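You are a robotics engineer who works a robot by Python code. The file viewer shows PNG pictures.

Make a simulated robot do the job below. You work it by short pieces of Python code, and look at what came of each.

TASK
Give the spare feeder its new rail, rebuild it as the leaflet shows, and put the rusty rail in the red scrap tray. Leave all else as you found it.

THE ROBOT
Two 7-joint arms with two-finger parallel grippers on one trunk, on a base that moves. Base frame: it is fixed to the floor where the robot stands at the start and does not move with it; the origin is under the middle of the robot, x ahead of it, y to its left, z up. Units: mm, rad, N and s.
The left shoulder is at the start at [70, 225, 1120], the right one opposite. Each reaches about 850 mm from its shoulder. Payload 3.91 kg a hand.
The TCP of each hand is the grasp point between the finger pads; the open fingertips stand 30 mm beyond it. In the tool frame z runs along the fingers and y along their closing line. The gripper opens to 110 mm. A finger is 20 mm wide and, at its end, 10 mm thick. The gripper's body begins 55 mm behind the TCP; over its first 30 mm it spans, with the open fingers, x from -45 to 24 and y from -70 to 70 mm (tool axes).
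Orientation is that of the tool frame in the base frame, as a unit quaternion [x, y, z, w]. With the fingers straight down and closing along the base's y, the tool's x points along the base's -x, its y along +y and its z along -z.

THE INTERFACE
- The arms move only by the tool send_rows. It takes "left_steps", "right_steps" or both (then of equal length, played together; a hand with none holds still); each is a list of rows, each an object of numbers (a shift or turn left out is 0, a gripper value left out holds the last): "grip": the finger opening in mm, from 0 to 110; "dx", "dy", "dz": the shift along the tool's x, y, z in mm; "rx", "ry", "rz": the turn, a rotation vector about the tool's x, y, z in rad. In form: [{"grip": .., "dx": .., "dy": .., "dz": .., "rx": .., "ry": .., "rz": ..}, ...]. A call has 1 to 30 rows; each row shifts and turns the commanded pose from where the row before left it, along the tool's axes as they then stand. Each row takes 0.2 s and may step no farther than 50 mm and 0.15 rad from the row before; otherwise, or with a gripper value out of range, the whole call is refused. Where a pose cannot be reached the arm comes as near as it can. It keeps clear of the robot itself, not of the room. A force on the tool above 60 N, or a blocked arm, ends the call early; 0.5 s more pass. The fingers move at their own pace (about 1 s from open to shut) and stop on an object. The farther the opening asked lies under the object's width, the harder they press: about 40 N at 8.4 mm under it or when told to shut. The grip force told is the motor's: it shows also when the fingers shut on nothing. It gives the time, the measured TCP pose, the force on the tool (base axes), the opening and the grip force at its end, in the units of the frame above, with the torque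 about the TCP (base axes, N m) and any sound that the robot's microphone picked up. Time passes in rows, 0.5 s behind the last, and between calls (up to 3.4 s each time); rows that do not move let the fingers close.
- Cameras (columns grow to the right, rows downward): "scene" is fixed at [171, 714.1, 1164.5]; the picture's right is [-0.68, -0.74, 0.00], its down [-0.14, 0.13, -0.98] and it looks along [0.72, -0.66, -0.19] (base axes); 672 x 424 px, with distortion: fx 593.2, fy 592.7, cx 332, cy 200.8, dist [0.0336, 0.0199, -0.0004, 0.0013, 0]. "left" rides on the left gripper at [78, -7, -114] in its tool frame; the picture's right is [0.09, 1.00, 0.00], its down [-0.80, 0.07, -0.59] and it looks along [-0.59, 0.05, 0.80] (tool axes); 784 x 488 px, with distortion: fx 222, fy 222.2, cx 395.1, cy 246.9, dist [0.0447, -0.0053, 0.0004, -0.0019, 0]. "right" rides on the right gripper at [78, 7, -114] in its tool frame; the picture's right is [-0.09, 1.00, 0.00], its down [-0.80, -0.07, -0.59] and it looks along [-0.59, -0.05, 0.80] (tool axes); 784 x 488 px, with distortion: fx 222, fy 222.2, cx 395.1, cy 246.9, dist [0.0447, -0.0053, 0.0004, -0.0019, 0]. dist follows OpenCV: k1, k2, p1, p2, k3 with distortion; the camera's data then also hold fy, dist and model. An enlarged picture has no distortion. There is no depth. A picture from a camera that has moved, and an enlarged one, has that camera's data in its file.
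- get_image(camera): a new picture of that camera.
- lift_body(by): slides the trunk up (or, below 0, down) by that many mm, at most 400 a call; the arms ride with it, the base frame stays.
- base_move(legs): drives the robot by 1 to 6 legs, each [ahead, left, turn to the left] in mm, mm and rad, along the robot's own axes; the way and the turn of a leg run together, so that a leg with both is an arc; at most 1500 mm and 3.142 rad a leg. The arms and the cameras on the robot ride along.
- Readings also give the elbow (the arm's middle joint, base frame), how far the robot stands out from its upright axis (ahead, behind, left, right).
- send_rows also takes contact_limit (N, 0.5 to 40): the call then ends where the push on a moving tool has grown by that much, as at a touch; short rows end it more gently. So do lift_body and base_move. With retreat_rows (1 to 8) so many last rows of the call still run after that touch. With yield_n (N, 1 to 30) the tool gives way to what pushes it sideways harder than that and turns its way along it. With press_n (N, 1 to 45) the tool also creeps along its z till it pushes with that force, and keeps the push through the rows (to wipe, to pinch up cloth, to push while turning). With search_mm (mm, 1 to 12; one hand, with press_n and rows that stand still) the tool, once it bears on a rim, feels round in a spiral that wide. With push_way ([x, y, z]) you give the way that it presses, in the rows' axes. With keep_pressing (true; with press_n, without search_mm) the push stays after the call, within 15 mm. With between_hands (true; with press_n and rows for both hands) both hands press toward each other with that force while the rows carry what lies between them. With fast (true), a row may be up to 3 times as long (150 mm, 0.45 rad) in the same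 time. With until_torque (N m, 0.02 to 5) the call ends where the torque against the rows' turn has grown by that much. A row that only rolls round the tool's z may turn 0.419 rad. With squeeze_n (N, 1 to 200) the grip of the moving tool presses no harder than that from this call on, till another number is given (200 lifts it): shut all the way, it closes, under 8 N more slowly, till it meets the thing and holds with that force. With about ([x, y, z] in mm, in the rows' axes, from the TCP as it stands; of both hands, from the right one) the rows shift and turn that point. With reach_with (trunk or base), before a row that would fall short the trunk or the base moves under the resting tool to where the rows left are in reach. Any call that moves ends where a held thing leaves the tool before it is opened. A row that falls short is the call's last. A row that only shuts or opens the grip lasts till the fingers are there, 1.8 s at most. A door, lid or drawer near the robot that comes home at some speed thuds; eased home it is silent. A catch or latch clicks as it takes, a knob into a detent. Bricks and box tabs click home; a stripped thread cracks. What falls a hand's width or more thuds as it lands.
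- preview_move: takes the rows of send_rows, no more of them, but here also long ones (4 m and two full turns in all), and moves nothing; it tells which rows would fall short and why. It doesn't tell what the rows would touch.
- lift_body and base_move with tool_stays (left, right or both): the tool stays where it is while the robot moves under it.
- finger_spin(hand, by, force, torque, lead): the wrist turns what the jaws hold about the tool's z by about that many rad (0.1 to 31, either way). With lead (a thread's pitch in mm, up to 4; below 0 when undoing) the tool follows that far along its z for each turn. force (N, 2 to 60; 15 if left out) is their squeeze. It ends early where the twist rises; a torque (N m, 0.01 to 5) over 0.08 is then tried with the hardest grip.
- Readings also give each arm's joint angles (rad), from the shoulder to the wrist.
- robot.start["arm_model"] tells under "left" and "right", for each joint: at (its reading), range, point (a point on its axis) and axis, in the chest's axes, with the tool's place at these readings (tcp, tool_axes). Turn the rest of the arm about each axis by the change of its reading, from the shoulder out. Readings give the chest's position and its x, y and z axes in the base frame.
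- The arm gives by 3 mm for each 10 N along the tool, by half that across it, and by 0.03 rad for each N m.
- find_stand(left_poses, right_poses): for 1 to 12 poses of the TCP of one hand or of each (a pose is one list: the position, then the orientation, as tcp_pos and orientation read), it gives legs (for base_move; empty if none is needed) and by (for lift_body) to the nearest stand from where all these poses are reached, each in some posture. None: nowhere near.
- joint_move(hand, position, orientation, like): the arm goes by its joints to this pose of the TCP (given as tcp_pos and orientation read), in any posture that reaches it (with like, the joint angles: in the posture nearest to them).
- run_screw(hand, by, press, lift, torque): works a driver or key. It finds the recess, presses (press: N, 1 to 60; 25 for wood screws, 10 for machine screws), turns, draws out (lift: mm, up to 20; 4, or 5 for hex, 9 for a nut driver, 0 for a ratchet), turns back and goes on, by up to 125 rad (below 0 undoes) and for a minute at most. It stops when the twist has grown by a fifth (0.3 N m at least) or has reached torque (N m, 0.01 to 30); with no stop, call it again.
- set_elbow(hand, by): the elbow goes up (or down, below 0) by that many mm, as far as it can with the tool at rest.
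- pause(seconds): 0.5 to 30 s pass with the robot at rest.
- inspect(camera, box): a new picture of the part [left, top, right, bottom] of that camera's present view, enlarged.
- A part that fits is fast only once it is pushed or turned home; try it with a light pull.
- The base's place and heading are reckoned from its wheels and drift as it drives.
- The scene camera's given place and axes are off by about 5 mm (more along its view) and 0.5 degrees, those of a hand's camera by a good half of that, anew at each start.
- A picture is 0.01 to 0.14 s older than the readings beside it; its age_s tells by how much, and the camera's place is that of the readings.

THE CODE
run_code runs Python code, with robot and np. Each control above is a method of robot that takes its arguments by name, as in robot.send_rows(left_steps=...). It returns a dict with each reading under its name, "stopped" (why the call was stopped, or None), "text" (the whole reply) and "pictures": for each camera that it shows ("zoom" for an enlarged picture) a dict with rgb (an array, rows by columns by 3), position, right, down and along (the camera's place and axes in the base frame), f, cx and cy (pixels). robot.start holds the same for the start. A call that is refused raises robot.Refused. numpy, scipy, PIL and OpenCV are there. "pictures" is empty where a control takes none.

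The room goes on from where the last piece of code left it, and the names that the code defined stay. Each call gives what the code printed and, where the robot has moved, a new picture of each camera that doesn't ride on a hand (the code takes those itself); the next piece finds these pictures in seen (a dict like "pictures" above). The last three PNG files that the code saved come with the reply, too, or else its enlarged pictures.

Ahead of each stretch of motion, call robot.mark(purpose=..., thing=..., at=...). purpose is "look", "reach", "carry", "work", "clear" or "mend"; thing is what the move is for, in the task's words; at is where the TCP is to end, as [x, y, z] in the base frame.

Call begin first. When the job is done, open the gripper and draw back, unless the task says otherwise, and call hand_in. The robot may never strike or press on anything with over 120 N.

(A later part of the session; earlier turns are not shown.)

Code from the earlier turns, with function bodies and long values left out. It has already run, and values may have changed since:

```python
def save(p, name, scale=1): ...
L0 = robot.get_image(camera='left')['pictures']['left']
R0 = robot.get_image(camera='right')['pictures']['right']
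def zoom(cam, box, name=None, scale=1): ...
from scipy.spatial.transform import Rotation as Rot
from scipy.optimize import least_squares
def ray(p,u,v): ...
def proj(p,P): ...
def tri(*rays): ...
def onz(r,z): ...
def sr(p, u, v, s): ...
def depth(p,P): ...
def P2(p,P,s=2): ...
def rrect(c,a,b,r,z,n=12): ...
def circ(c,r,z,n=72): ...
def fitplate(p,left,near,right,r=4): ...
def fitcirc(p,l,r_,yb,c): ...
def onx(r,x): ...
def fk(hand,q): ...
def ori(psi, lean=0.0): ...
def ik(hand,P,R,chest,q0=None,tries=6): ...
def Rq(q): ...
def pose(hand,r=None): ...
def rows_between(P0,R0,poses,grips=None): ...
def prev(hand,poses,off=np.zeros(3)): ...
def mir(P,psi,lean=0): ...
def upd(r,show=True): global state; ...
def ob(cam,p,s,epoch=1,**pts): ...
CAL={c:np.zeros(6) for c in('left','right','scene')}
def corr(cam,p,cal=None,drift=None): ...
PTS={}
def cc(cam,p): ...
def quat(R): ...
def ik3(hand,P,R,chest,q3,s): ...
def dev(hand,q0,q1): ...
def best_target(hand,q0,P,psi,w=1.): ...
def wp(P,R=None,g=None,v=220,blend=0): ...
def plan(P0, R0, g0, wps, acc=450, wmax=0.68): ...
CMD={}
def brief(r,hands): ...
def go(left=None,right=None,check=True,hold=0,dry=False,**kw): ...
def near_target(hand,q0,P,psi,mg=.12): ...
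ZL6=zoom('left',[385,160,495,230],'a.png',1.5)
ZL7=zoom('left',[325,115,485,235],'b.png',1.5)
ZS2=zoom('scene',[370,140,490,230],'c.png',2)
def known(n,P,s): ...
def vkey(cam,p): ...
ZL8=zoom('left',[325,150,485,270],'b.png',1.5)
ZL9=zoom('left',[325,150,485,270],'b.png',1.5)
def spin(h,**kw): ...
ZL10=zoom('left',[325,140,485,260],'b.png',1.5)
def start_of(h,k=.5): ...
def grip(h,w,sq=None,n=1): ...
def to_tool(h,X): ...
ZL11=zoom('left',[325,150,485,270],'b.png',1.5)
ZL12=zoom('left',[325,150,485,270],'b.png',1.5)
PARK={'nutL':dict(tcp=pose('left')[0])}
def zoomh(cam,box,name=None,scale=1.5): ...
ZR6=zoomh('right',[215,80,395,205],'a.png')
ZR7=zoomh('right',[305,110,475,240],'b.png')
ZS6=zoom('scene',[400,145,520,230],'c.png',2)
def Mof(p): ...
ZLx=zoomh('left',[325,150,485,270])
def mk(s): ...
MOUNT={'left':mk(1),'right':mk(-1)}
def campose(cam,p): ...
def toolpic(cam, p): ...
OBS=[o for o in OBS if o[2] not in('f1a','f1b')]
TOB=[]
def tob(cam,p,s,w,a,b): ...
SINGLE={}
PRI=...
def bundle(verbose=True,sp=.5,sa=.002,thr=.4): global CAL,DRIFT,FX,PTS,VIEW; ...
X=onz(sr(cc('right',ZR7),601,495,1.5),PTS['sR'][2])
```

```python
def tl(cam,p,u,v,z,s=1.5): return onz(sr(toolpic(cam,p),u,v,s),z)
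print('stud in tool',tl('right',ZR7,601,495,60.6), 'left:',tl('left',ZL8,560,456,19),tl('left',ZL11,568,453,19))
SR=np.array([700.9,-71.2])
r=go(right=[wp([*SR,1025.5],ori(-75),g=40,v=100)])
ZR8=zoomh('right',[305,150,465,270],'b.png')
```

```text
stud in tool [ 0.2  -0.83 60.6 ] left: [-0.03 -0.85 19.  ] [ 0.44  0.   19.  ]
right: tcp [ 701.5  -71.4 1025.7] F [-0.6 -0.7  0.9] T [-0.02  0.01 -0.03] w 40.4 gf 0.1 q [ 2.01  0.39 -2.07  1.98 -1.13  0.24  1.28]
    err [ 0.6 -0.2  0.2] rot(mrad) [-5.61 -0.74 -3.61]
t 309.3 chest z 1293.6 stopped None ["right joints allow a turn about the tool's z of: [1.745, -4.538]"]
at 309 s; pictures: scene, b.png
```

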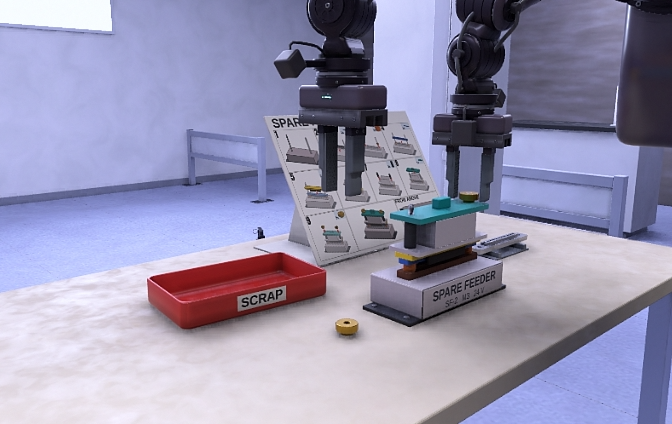

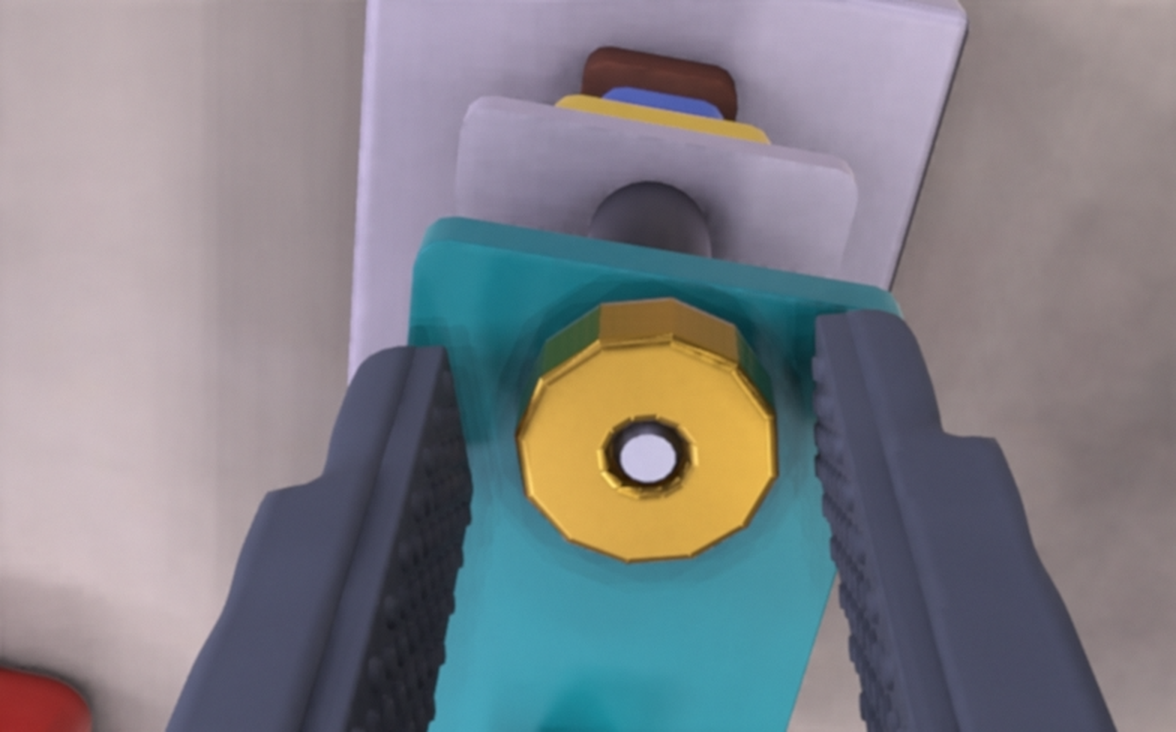

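```python
print(tl('right',ZR8,648,458,18.5))
robot.mark(purpose='work',thing='right thumb nut of the spare feeder',at=[700.9,-71.2,1030.5])
left_to=25.6
for i in range(3):
    r=spin('right',by=-left_to,force=30,torque=1.0,lead=-1.25)
    left_to+=r['fingers rolled']
    if r['stopped'] or r['right_gripper_width']<35 or left_to<0.3: break
print(left_to)
ZS4=zoom('scene',[420,170,510,227],'a.png',2)
ZR9=zoomh('right',[305,150,465,270],'b.png')
```

```text
[-0.53  1.05 18.5 ]
right: tcp [ 700.1  -70.9 1028.8] F [0.3 0.3 0. ] T [-0.01  0.    0.02] w 44.8 gf 0.0 q [ 1.89  0.45 -1.92  1.97 -1.26  0.18 -2.97]
t 372.1 chest z 1293.6 stopped None ['left_mean force: [0.0, -0.21, 0.11]', 'right_mean force: [0.19, 0.39, -0.35]', 'fingers rolled: -16.755', 'strokes: 6']
right: tcp [ 700.7  -71.5 1035.3] F [-0.5  0.  -0.8] T [ 0.02 -0.03 -0.01] w 28.6 gf 27.1 q [ 1.94  0.44 -1.95  1.97 -1.24  0.24 -2.4 ]
t 415.8 chest z 1289.2 stopped it has come off its thread and is still held ['fingers rolled: -8.849', 'strokes: 4', 'stopped: it has come off its thread and is still held']
-0.003999999999997783
at 416 s; pictures: scene, a.png, b.png
```

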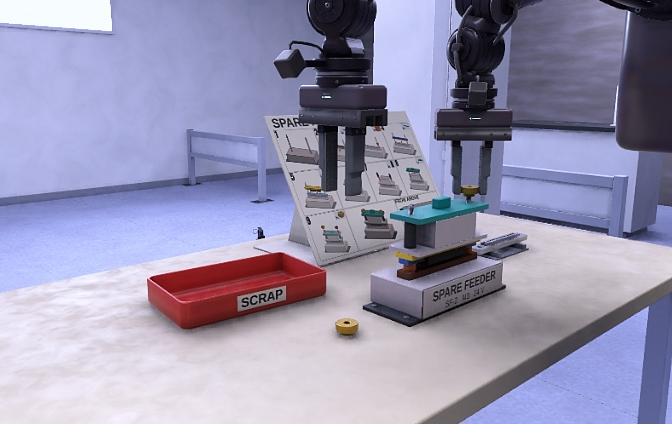

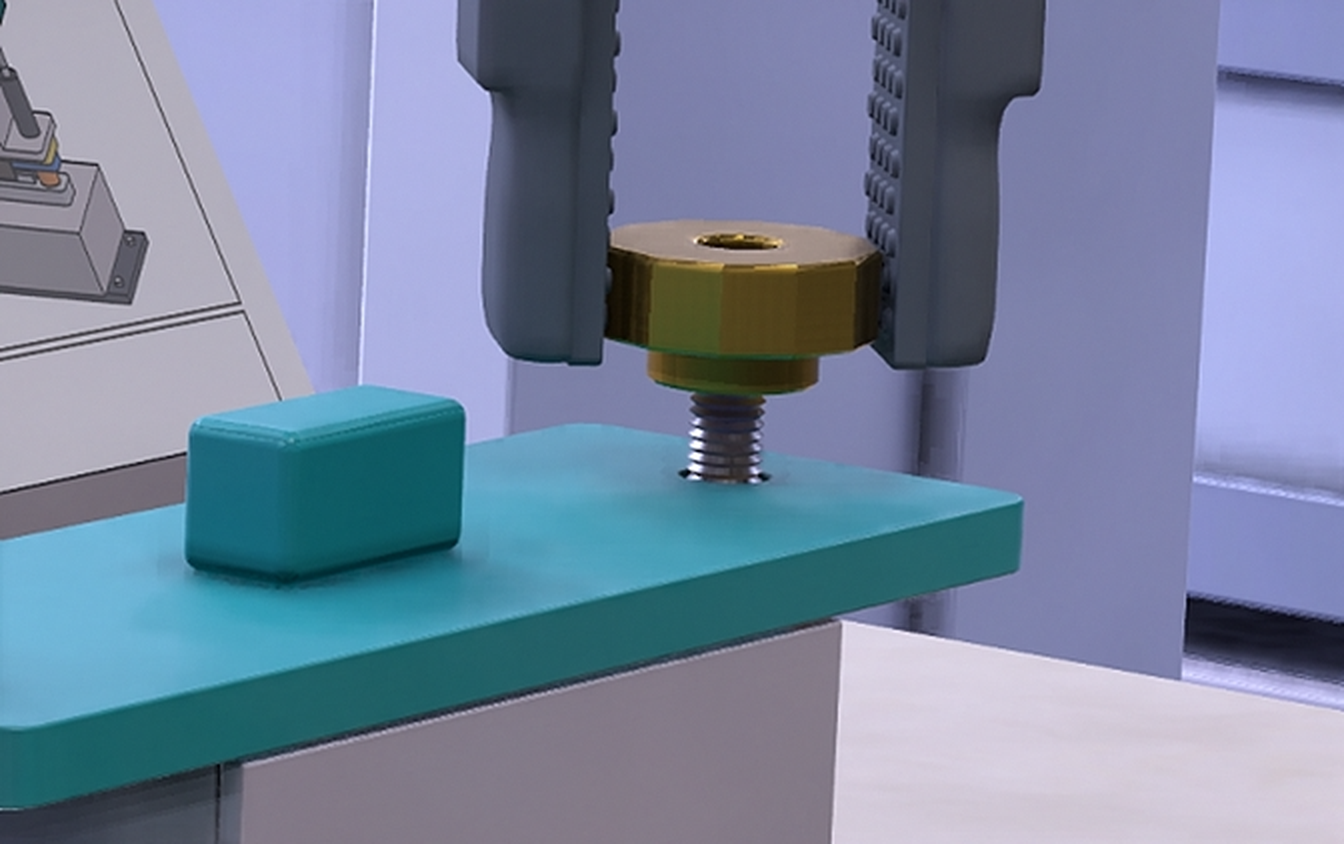

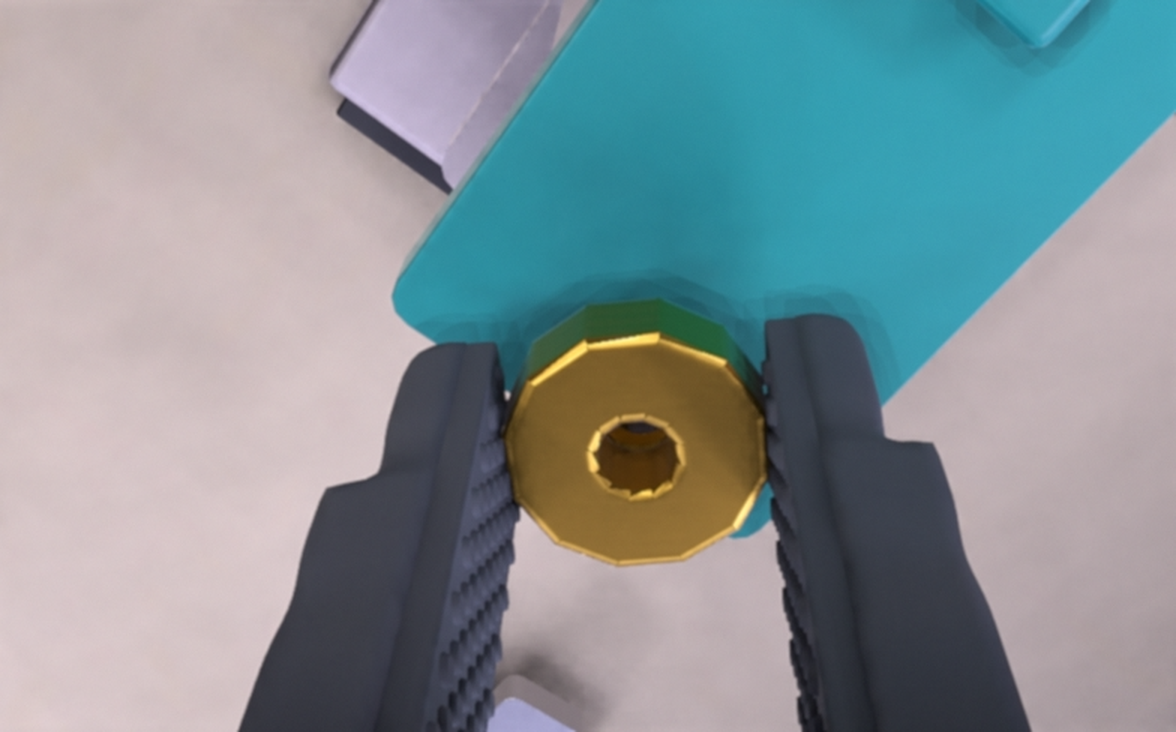

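```python
def yaw(R): return np.degrees(np.arctan2(R[1,0],R[0,0]))
def tolast(h): CMD.pop(h,None)
Pt,Rt=pose('right'); psi=yaw(Rt); print(psi)
robot.mark(purpose='carry',thing='right thumb nut of the spare feeder',at=[705,-230,884])
r=go(right=[wp([Pt[0],Pt[1],1062],ori(psi),v=50,blend=10),wp([705,-230,1050],ori(105),blend=70),wp([705,-230,890],ori(90))])
r=go(right=[wp([705,-230,880],ori(90),v=12)],contact_limit=3); tolast('right')
PARK['nutR']=dict(tcp=pose('right')[0])
ZR9=zoomh('right',[305,150,465,270],'b.png')
```

```text
132.8179583690357
right: tcp [ 702.6 -231.2  888. ] F [-1.   0.  -0.7] T [-0.01  0.02 -0.03] w 28.5 gf 39.1 q [ 1.67  0.84 -2.18  1.9  -1.04 -0.1  -2.13]
    err [-2.4 -1.2 -2. ] rot(mrad) [ 1.41  1.41 -2.83]
t 419.4 chest z 1292.2 stopped None ["right joints allow a turn about the tool's z of: [5.236, -0.873]"]
right: tcp [ 705.9 -229.7  882.2] F [-0.7  0.2 -0.5] T [-0.01  0.02  0.02] w 28.5 gf 39.6 q [ 1.62  0.85 -2.13  1.88 -1.06 -0.12 -2.15]
    err [0.9 0.3 2.2] rot(mrad) [ 1.41  1.41 -2.83]
t 421.0 chest z 1289.0 stopped stopped in row 4 (right hand): the force on the tool changed by as much as was asked; the commanded pose now lies on the row's line, as far along as the tool got ["right joints allow a turn about the tool's z of: [5.236, -0.873]", "stopped in row 4 (right hand): the force on the tool changed by as much as was asked; the commanded pose now lies on the row's line, as far along as the tool got"]
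at 421 s; pictures: scene, b.png
```

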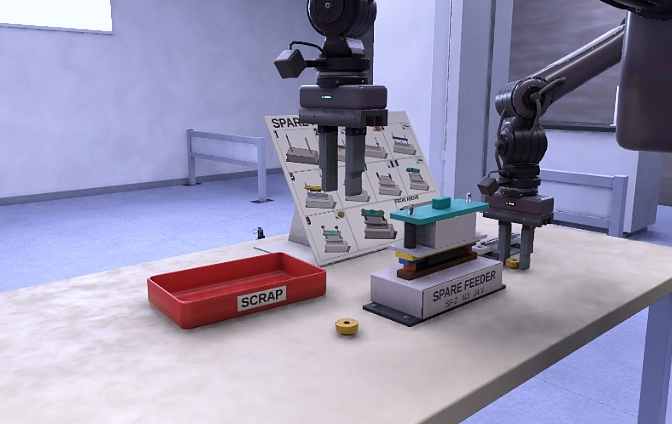

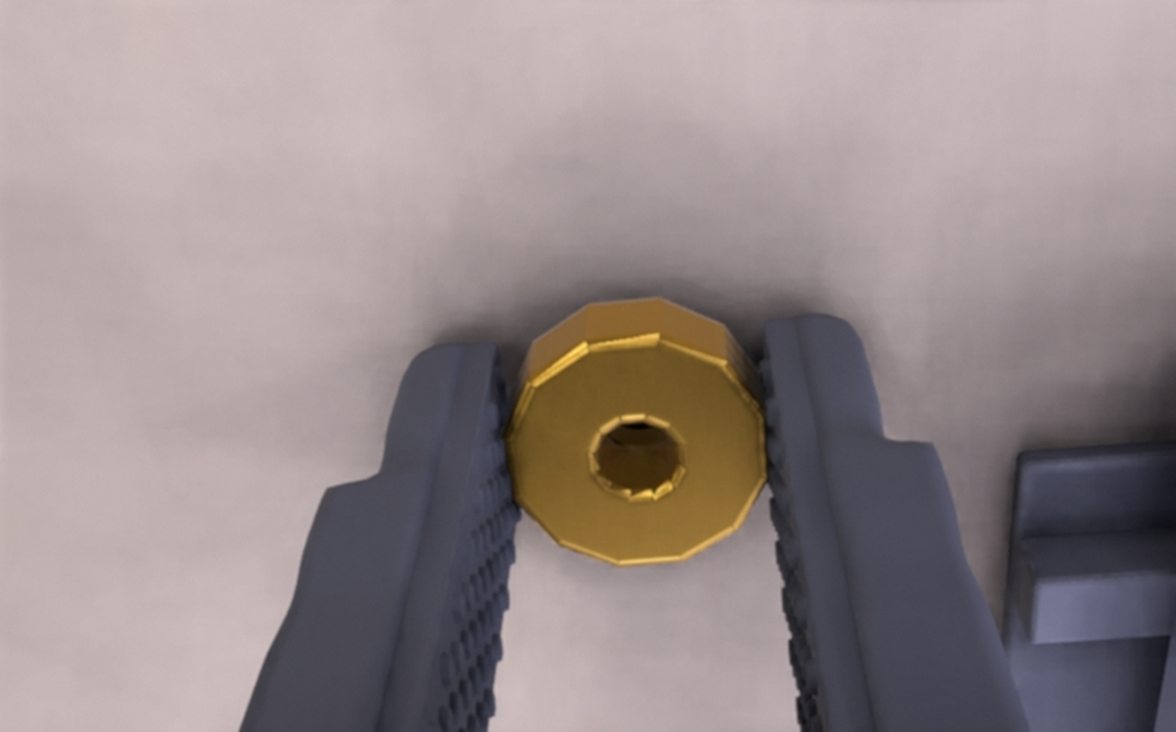

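```python
robot.mark(purpose='clear',thing='right thumb nut of the spare feeder',at=[705,-230,1060])
grip('right',42)
SL=np.array([701.0,69.1]); SR=np.array([700.8,-71.0]); SC=(SL+SR)/2
robot.mark(purpose='reach',thing='lid of the spare feeder',at=[*SC,1024.5])
Pr=pose('right')[0]
r=go(left=[wp([*SC,1066],ori(90),g=30,blend=25),wp([*SC,1024.5],ori(90),v=100)],right=[wp([Pr[0],Pr[1],920],ori(90),v=100,blend=10),wp([705,-230,1060],ori(90),g=34)])
ZL13=zoomh('left',[295,70,515,280],'b.png')
ZS7=zoom('scene',[380,175,490,244],'a.png',2)
```

```text
right: tcp [ 705.5 -229.2  881.7] F [ 0.2 -0.1  0.4] T [-0.02  0.02 -0.01] w 42.4 gf 0.2 q [ 1.62  0.85 -2.13  1.88 -1.06 -0.12 -2.15]
t 422.0 chest z 1289.0 stopped None ['left_mean force: [-0.01, -0.14, 0.09]', 'right_mean force: [-0.11, 0.09, 0.33]', "right joints allow a turn about the tool's z of: [5.236, -0.873]"]
left: tcp [ 701.1   -0.3 1025.9] F [0.  0.4 0.4] T [-0.02  0.02 -0.01] w 30.6 gf 0.1 q [ 1.94  0.21 -1.96  1.84 -1.17  0.26  1.62]
    err [0.2  0.65 1.4 ] rot(mrad) [-2.83  0.   -2.83]
right: tcp [ 704.7 -230.  1062. ] F [-0.7  0.2 -0.7] T [0.04 0.01 0.01] w 34.4 gf 0.0 q [ 2.16  0.91 -2.14  2.1  -1.31  0.25 -2.02]
    err [-0.3  0.   2. ] rot(mrad) [ 1.41 -4.24  5.66]
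t 425.0 chest z 1288.9 stopped None ["left joints allow a turn about the tool's z of: [4.887, -1.396]", "right joints allow a turn about the tool's z of: [5.061, -1.047]"]
at 425 s; pictures: scene, b.png, a.png
```

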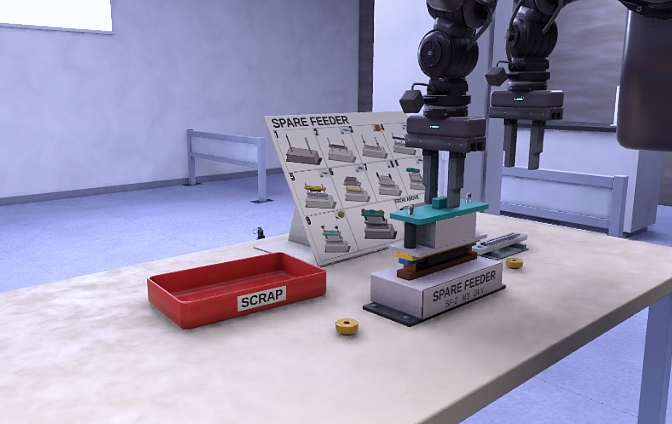

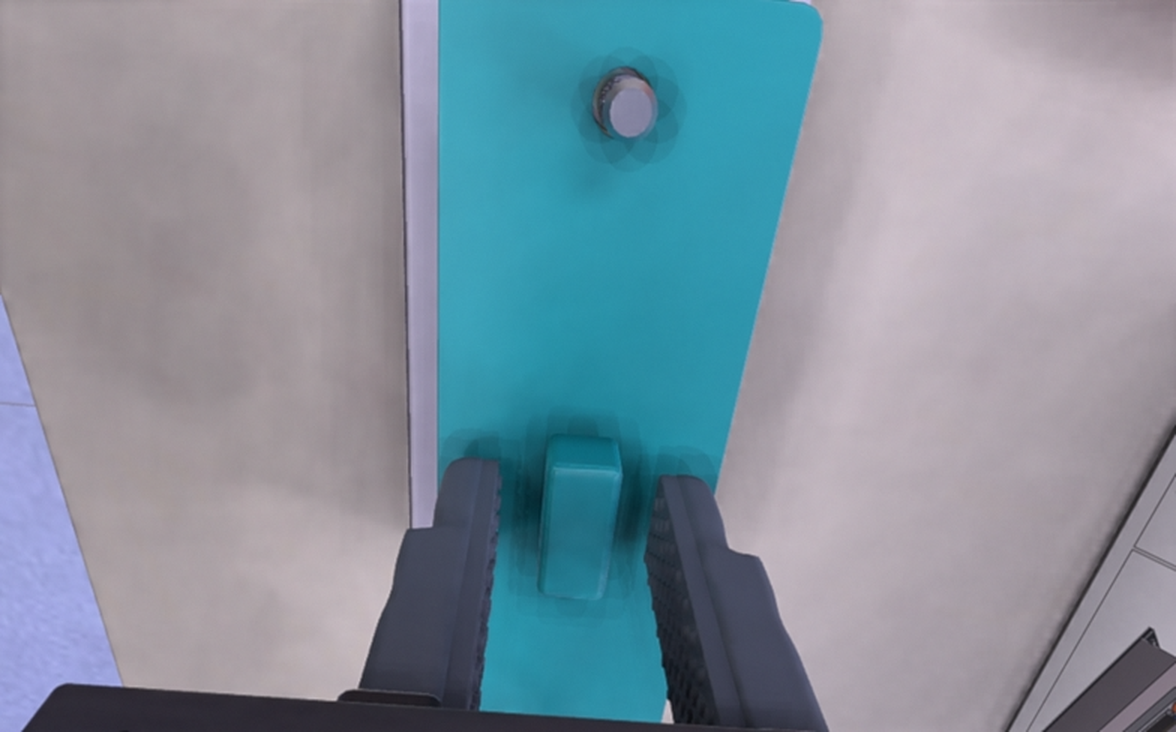

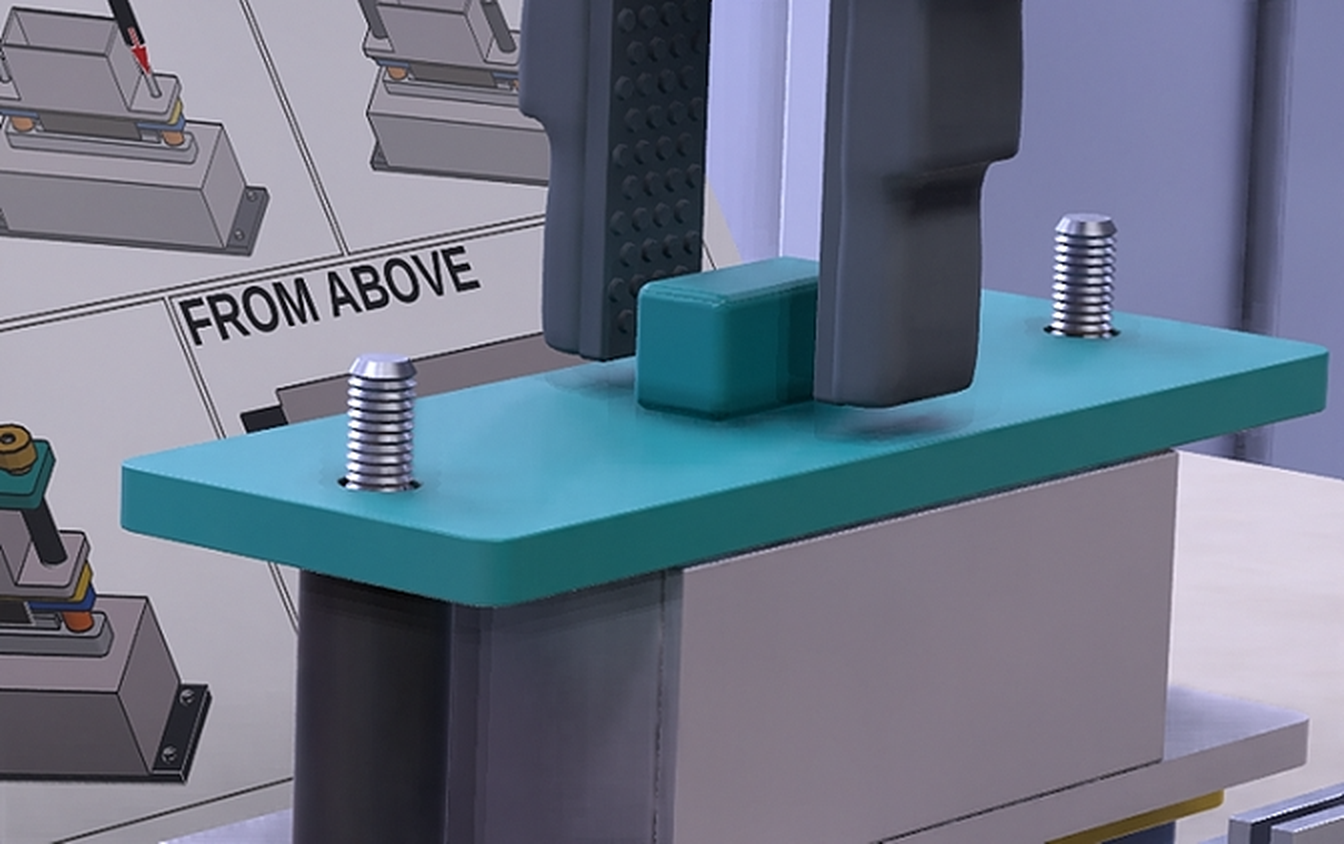

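```python
print('stud',tl('left',ZL13,631,113,18.5),'knob',[tl('left',ZL13,u,v,18.3) for u,v in ((549,464),(621,469),(604,600),(539,595))])
grip('left',0,30)
robot.mark(purpose='carry',thing='lid of the spare feeder',at=[590,60,891])
r=go(left=[wp([*SC,1055],ori(90),v=50)])
ZL14=zoomh('left',[330,60,490,160],'b.png')
ZS7=zoom('scene',[380,165,490,234],'a.png',2)
```

```text
stud [70.15  0.27 18.5 ] knob [array([15.26, -6.62, 18.3 ]), array([15.45,  6.57, 18.3 ]), array([-13.91,   7.22,  18.3 ]), array([-13.88,  -6.13,  18.3 ])]
left: tcp [ 700.9    0.2 1025.7] F [ 0.9 -0.4  0.3] T [-0.02 -0.01 -0.01] w 13.2 gf 24.9 q [ 1.94  0.21 -1.96  1.84 -1.18  0.27  1.62]
    err [0.   1.15 1.2 ] rot(mrad) [ 0.    0.   -2.83]
t 426.8 chest z 1288.8 stopped None ['left_mean force: [0.1, -0.05, -0.19]', 'right_mean force: [-0.02, -0.1, 0.03]', "left joints allow a turn about the tool's z of: [4.887, -1.396]"]
left: tcp [ 702.4   -1.3 1056.1] F [ 0.4 -0.1 -0.4] T [-0.03 -0.02 -0.01] w 13.2 gf 25.1 q [ 1.99  0.22 -1.92  1.84 -1.22  0.33  1.61]
    err [ 1.5  -0.35  1.1 ] rot(mrad) [ 0.    2.83 -2.83]
t 428.0 chest z 1288.8 stopped None ["left joints allow a turn about the tool's z of: [5.061, -1.396]"]
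at 428 s; pictures: scene, b.png, a.png
```

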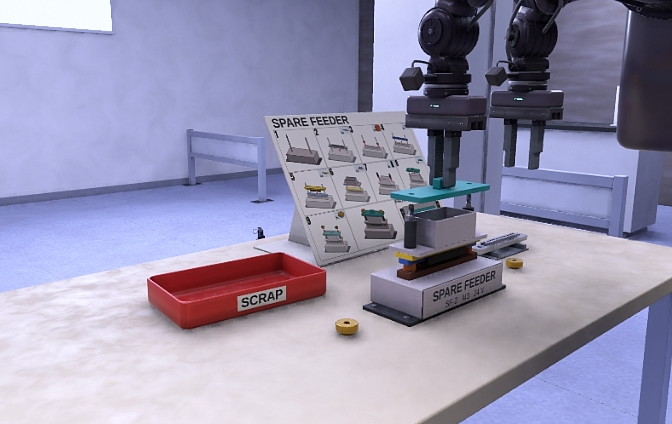

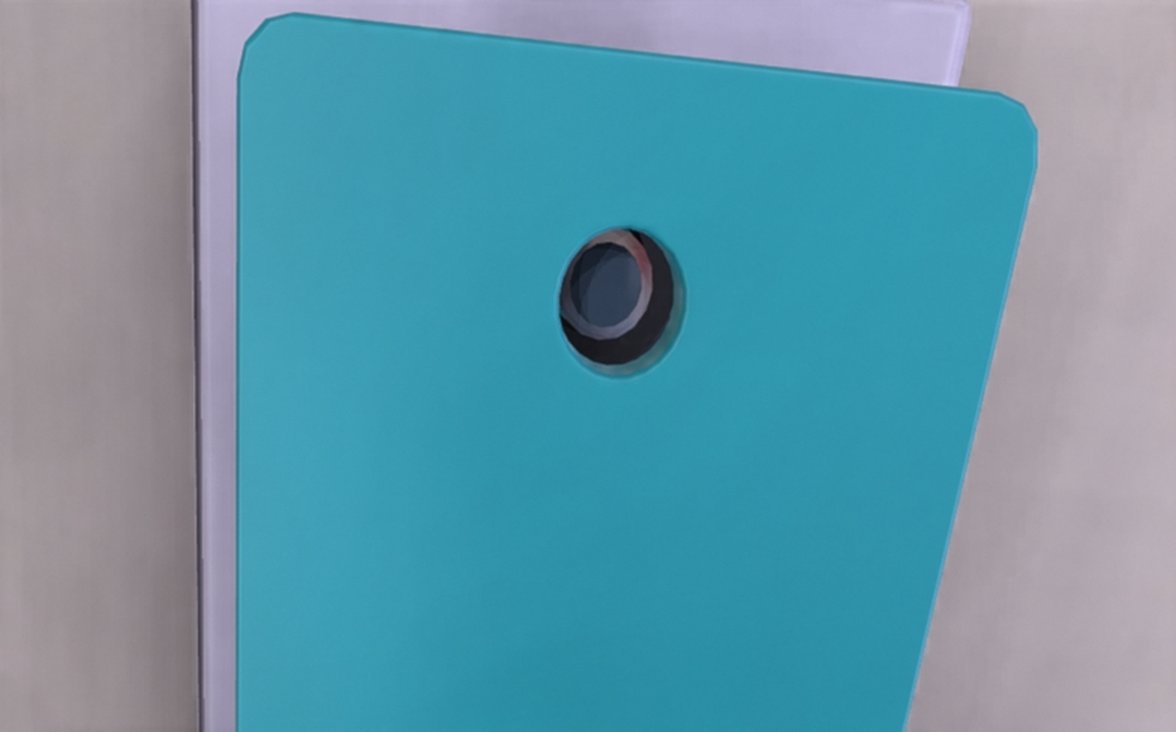

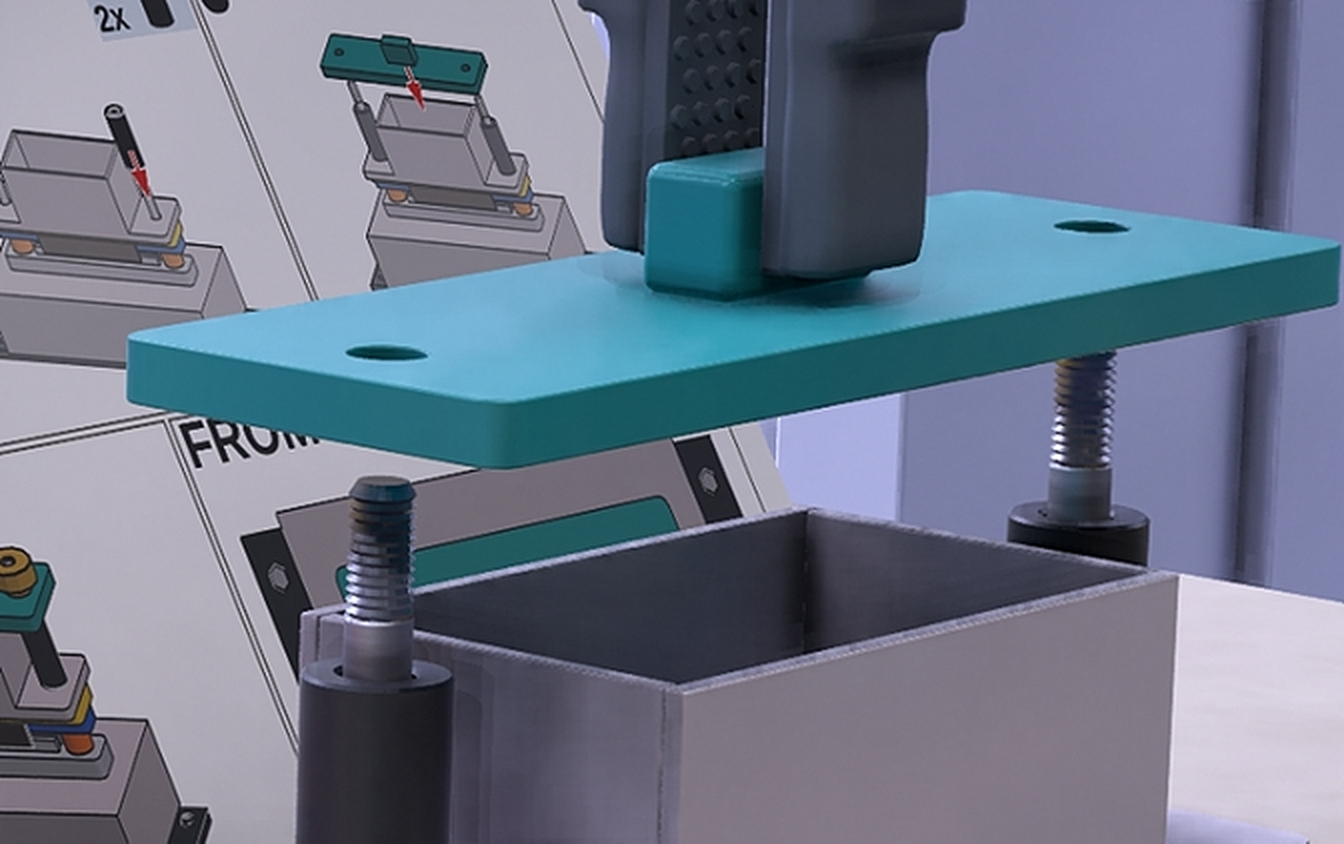

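```python
print('hole',tl('left',ZL14,623,302,33.3),'stud',tl('left',ZL14,606,284,48.7))
def setdown(h,P,R,depth=5,lim=3,v=12):
    r=go(**{h:[wp([P[0],P[1],P[2]-depth],R,v=v)]},contact_limit=lim); tolast(h); return r
r=go(left=[wp([592,60,1050],ori(90),blend=55),wp([590,60,898],ori(90))])
r=setdown('left',[590,60,891.9],ori(90))
PARK['lid']=dict(tcp=pose('left')[0])
```

```text
hole [69.89  0.08 33.3 ] stud [70.14 -0.3  48.7 ]
left: tcp [591.9  60.  895.8] F [-0.6 -0.1 -1. ] T [-0.01  0.02  0.01] w 13.2 gf 25.8 q [ 1.69  0.31 -2.17  2.13 -1.03 -0.19  1.74]
    err [ 1.9  0.  -2.2] rot(mrad) [-1.41 -1.41 -2.83]
t 430.2 chest z 1286.4 stopped None ["left joints allow a turn about the tool's z of: [4.887, -1.396]"]
left: tcp [589.8  59.5 891. ] F [-1.3 -0.7 -1.6] T [ 0.    0.01 -0.02] w 13.2 gf 25.4 q [ 1.68  0.3  -2.17  2.13 -1.02 -0.21  1.74]
    err [-0.2 -0.5  4.1] rot(mrad) [-1.41 -1.41 -2.83]
t 431.7 chest z 1286.4 stopped stopped in row 5 (left hand): the force on the tool changed by as much as was asked; the commanded pose now lies on the row's line, as far along as the tool got ["left joints allow a turn about the tool's z of: [4.887, -1.396]", "stopped in row 5 (left hand): the force on the tool changed by as much as was asked; the commanded pose now lies on the row's line, as far along as the tool got"]
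at 432 s; pictures: scene
```

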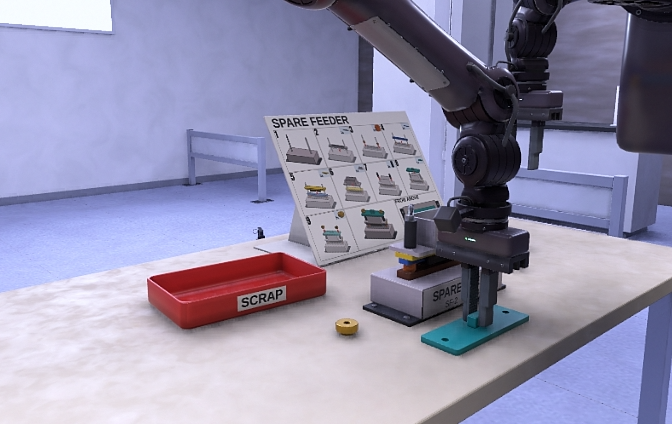

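```python
robot.mark(purpose='clear',thing='lid of the spare feeder',at=[590,60,930])
grip('left',32)
robot.mark(purpose='reach',thing='left sleeve of the spare feeder',at=[*SL,995])
P=pose('left')[0]
r=go(left=[wp([P[0],P[1],925],ori(90),v=120,blend=15),wp([615,63,1058],ori(90),blend=35),wp([*SL,1058],ori(90),blend=16),wp([*SL,995],ori(90),v=110)])
ZL15=zoomh('left',[325,140,485,270],'b.png')
ZS7=zoom('scene',[370,185,480,254],'a.png',2)
```

```text
left: tcp [590.1  59.4 890.5] F [-1.1 -0.4  0. ] T [-0.03  0.02  0.02] w 32.5 gf 0.0 q [ 1.67  0.3  -2.17  2.12 -1.02 -0.2   1.74]
t 432.4 chest z 1286.4 stopped None ['left_mean force: [-0.14, 0.01, 0.01]', 'right_mean force: [0.08, -0.1, -0.08]', "left joints allow a turn about the tool's z of: [4.887, -1.396]"]
left: tcp [699.2  70.7 997.1] F [-0.5  0.9  0.2] T [-0.02  0.01  0.01] w 32.5 gf 0.0 q [ 1.9   0.42 -2.04  1.96 -1.16  0.15  1.51]
    err [-1.8  1.6  2.1] rot(mrad) [ 1.41 -1.41  5.66]
t 435.1 chest z 1286.3 stopped None ["left joints allow a turn about the tool's z of: [4.712, -1.571]"]
at 435 s; pictures: scene, b.png, a.png
```

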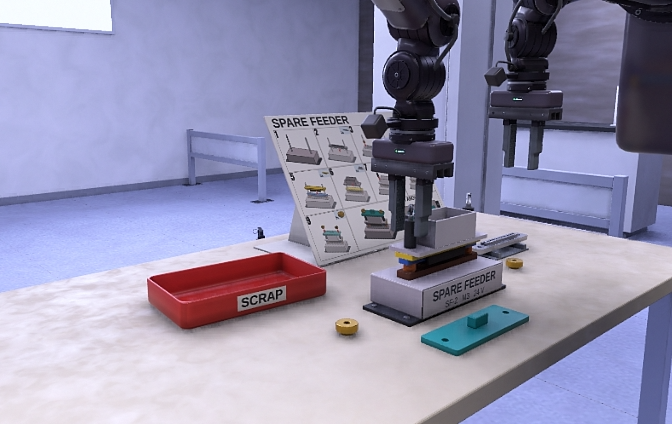

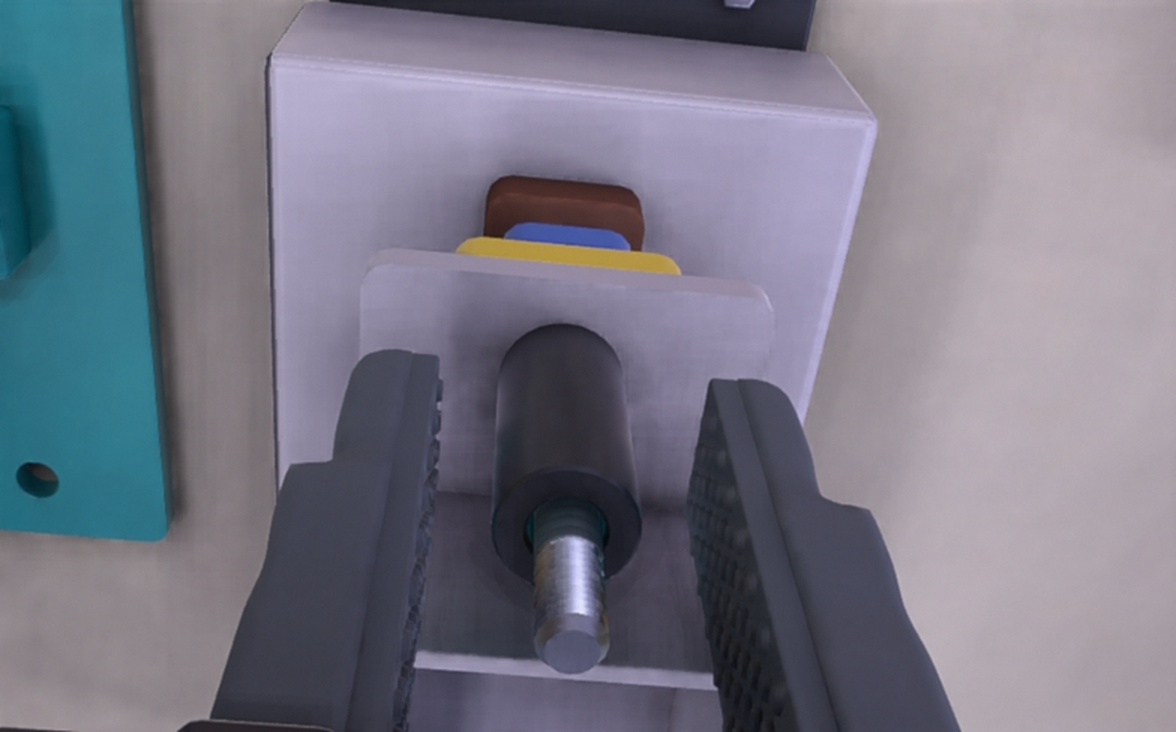

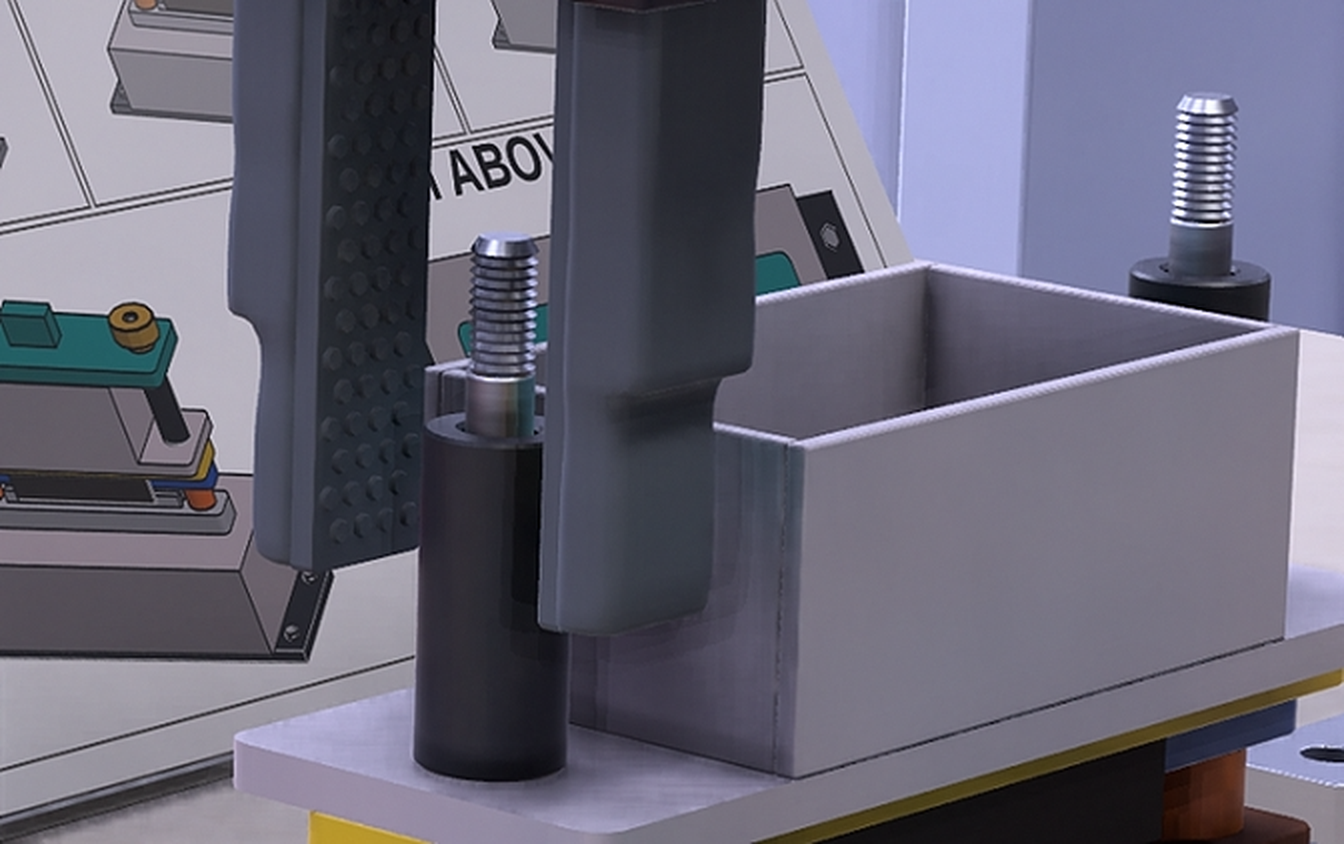

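```python
KB={'left':.3,'right':.3}
def after_stop(h,r):
    if r['stopped'] and h in CMD:
        Pc,Rc=CMD[h]; CMD[h]=(np.array([Pc[0],Pc[1],pose(h)[0][2]]),Rc)
def setdown(h,P,R,depth=5,lim=3,v=12):
    r=go(**{h:[wp([P[0],P[1],P[2]-depth],R,v=v)]},contact_limit=lim); after_stop(h,r); return r
print('stud',tl('left',ZL15,572,652,-10.3),'sleeve top',tl('left',ZL15,567,527,12.6))
grip('left',0,20)
CMD['left']=(CMD['left'][0]+[-.3,.5,1.2],CMD['left'][1])
robot.mark(purpose='carry',thing='left sleeve of the spare feeder',at=[778,185,903])
r=go(left=[wp([*SL,1082],ori(90),v=90,blend=12),wp([778,185,1070],ori(90),blend=55),wp([778,185,909],ori(90))])
r=setdown('left',[778,185,903],ori(90))
PARK['sleeveL']=dict(tcp=CMD['left'][0])
ZL16=zoomh('left',[325,140,485,270],'b.png')
```

```text
stud [ -3.84   0.07 -10.3 ] sleeve top [-3.07 -0.07 12.6 ]
left: tcp [700.4  72.5 995.6] F [-0.1  0.5  2. ] T [ 0.    0.05 -0.01] w 17.2 gf 16.9 q [ 1.91  0.43 -2.04  1.96 -1.16  0.15  1.51]
    err [-0.6  3.4  0.6] rot(mrad) [-2.83  0.    5.66]
t 436.6 chest z 1286.3 stopped None ['left_mean force: [-0.36, -0.22, 0.49]', 'right_mean force: [0.01, -0.08, 0.14]', "left joints allow a turn about the tool's z of: [4.712, -1.571]"]
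left: tcp [775.1 182.  909. ] F [-0.5 -0.4 -0.6] T [-0.02 -0.01  0.01] w 17.2 gf 17.0 q [ 1.77  0.58 -2.24  1.68 -1.    0.1   1.08]
    err [-2.9 -3.   0. ] rot(mrad) [-1.41 -1.41  5.66]
t 440.4 chest z 1285.8 stopped None ["left joints allow a turn about the tool's z of: [4.189, -2.094]"]
left: tcp [778.6 185.9 902.6] F [0.1 0.6 0.6] T [ 0.01 -0.04  0.  ] w 17.2 gf 17.0 q [ 1.76  0.58 -2.24  1.66 -0.99  0.1   1.06]
    err [0.6 0.9 4.6] rot(mrad) [-2.83 -0.   -5.66]
t 442.0 chest z 1285.8 stopped stopped in row 5 (left hand): the force on the tool changed by as much as was asked; the commanded pose now lies on the row's line, as far along as the tool got ["left joints allow a turn about the tool's z of: [4.189, -2.094]", "stopped in row 5 (left hand): the force on the tool changed by as much as was asked; the commanded pose now lies on the row's line, as far along as the tool got"]
at 442 s; pictures: scene, b.png
```

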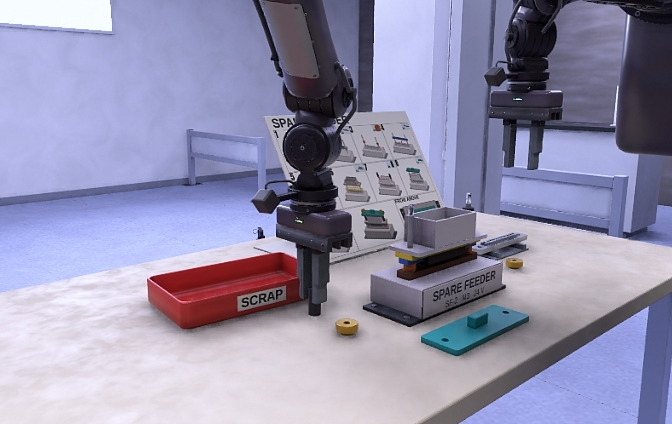

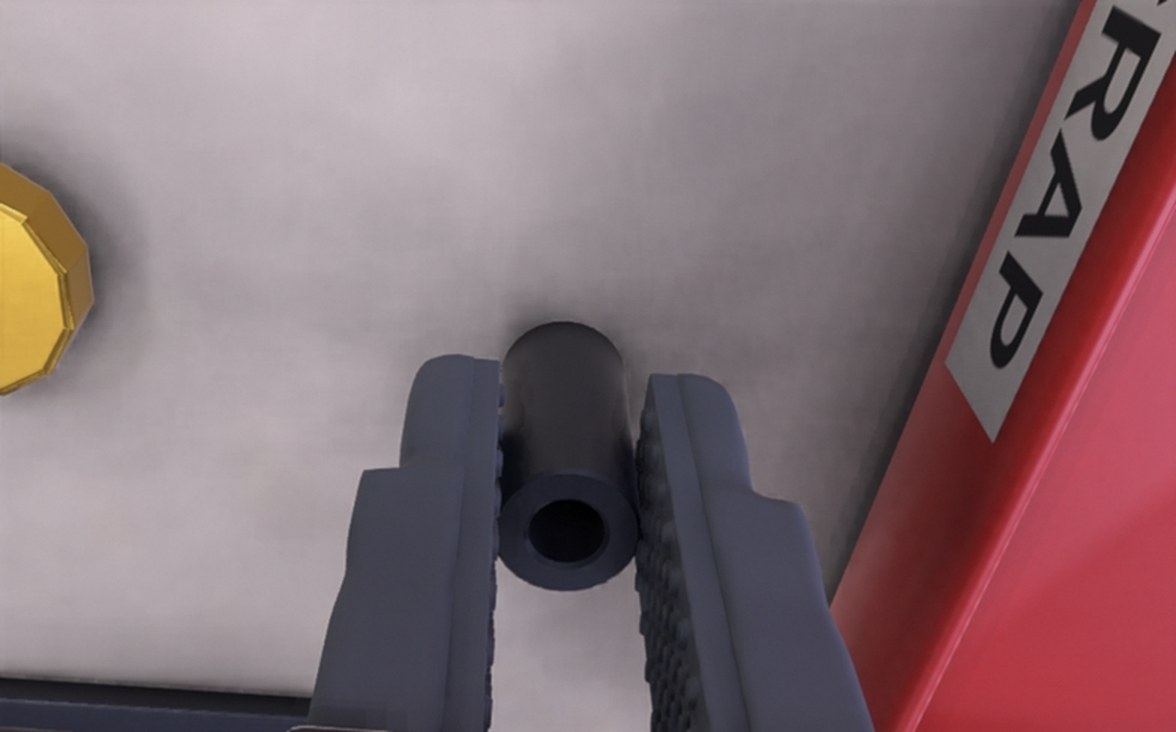

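```python
robot.mark(purpose='clear',thing='left sleeve of the spare feeder',at=[740,195,1060])
grip('left',34)
robot.mark(purpose='reach',thing='right sleeve of the spare feeder',at=[*SR,995])
P=CMD['left'][0]
r=go(left=[wp([P[0],P[1],945],ori(90),v=120,blend=15),wp([740,195,1060],ori(90),g=76)],right=[wp([*SR,1058],ori(90),blend=16),wp([*SR,995],ori(90),v=90)])
ZR15=zoomh('right',[305,140,465,270],'b.png')
```

```text
left: tcp [779.  186.3 903. ] F [-0.9 -0.3 -0.7] T [ 0.03 -0.01  0.  ] w 34.1 gf 0.1 q [ 1.76  0.58 -2.24  1.66 -0.99  0.11  1.06]
    err [1.  1.3 0.4] rot(mrad) [-2.83 -0.   -5.66]
t 442.5 chest z 1285.8 stopped None ['left_mean force: [0.3, -0.03, 0.17]', 'right_mean force: [0.09, 0.07, 0.27]', "left joints allow a turn about the tool's z of: [4.189, -2.094]"]
left: tcp [ 740.4  195.5 1061. ] F [-1.   0.4 -0.5] T [ 0.01 -0.01  0.02] w 75.8 gf 0.1 q [ 2.11  0.76 -2.11  1.96 -1.28  0.29  1.15]
    err [0.4 0.5 1. ] rot(mrad) [-1.41 -1.41  2.83]
right: tcp [700.4 -71.1 995.6] F [-0.4 -1.1 -0.1] T [ 0.01 -0.02  0.01] w 34.4 gf 0.1 q [ 1.9   0.41 -2.03  1.96 -1.16  0.16 -1.64]
    err [-0.4 -0.1  0.6] rot(mrad) [ 0.   -2.83  5.66]
t 445.7 chest z 1285.5 stopped None ["left joints allow a turn about the tool's z of: [4.189, -1.92]", "right joints allow a turn about the tool's z of: [4.712, -1.571]"]
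at 446 s; pictures: scene, b.png
```

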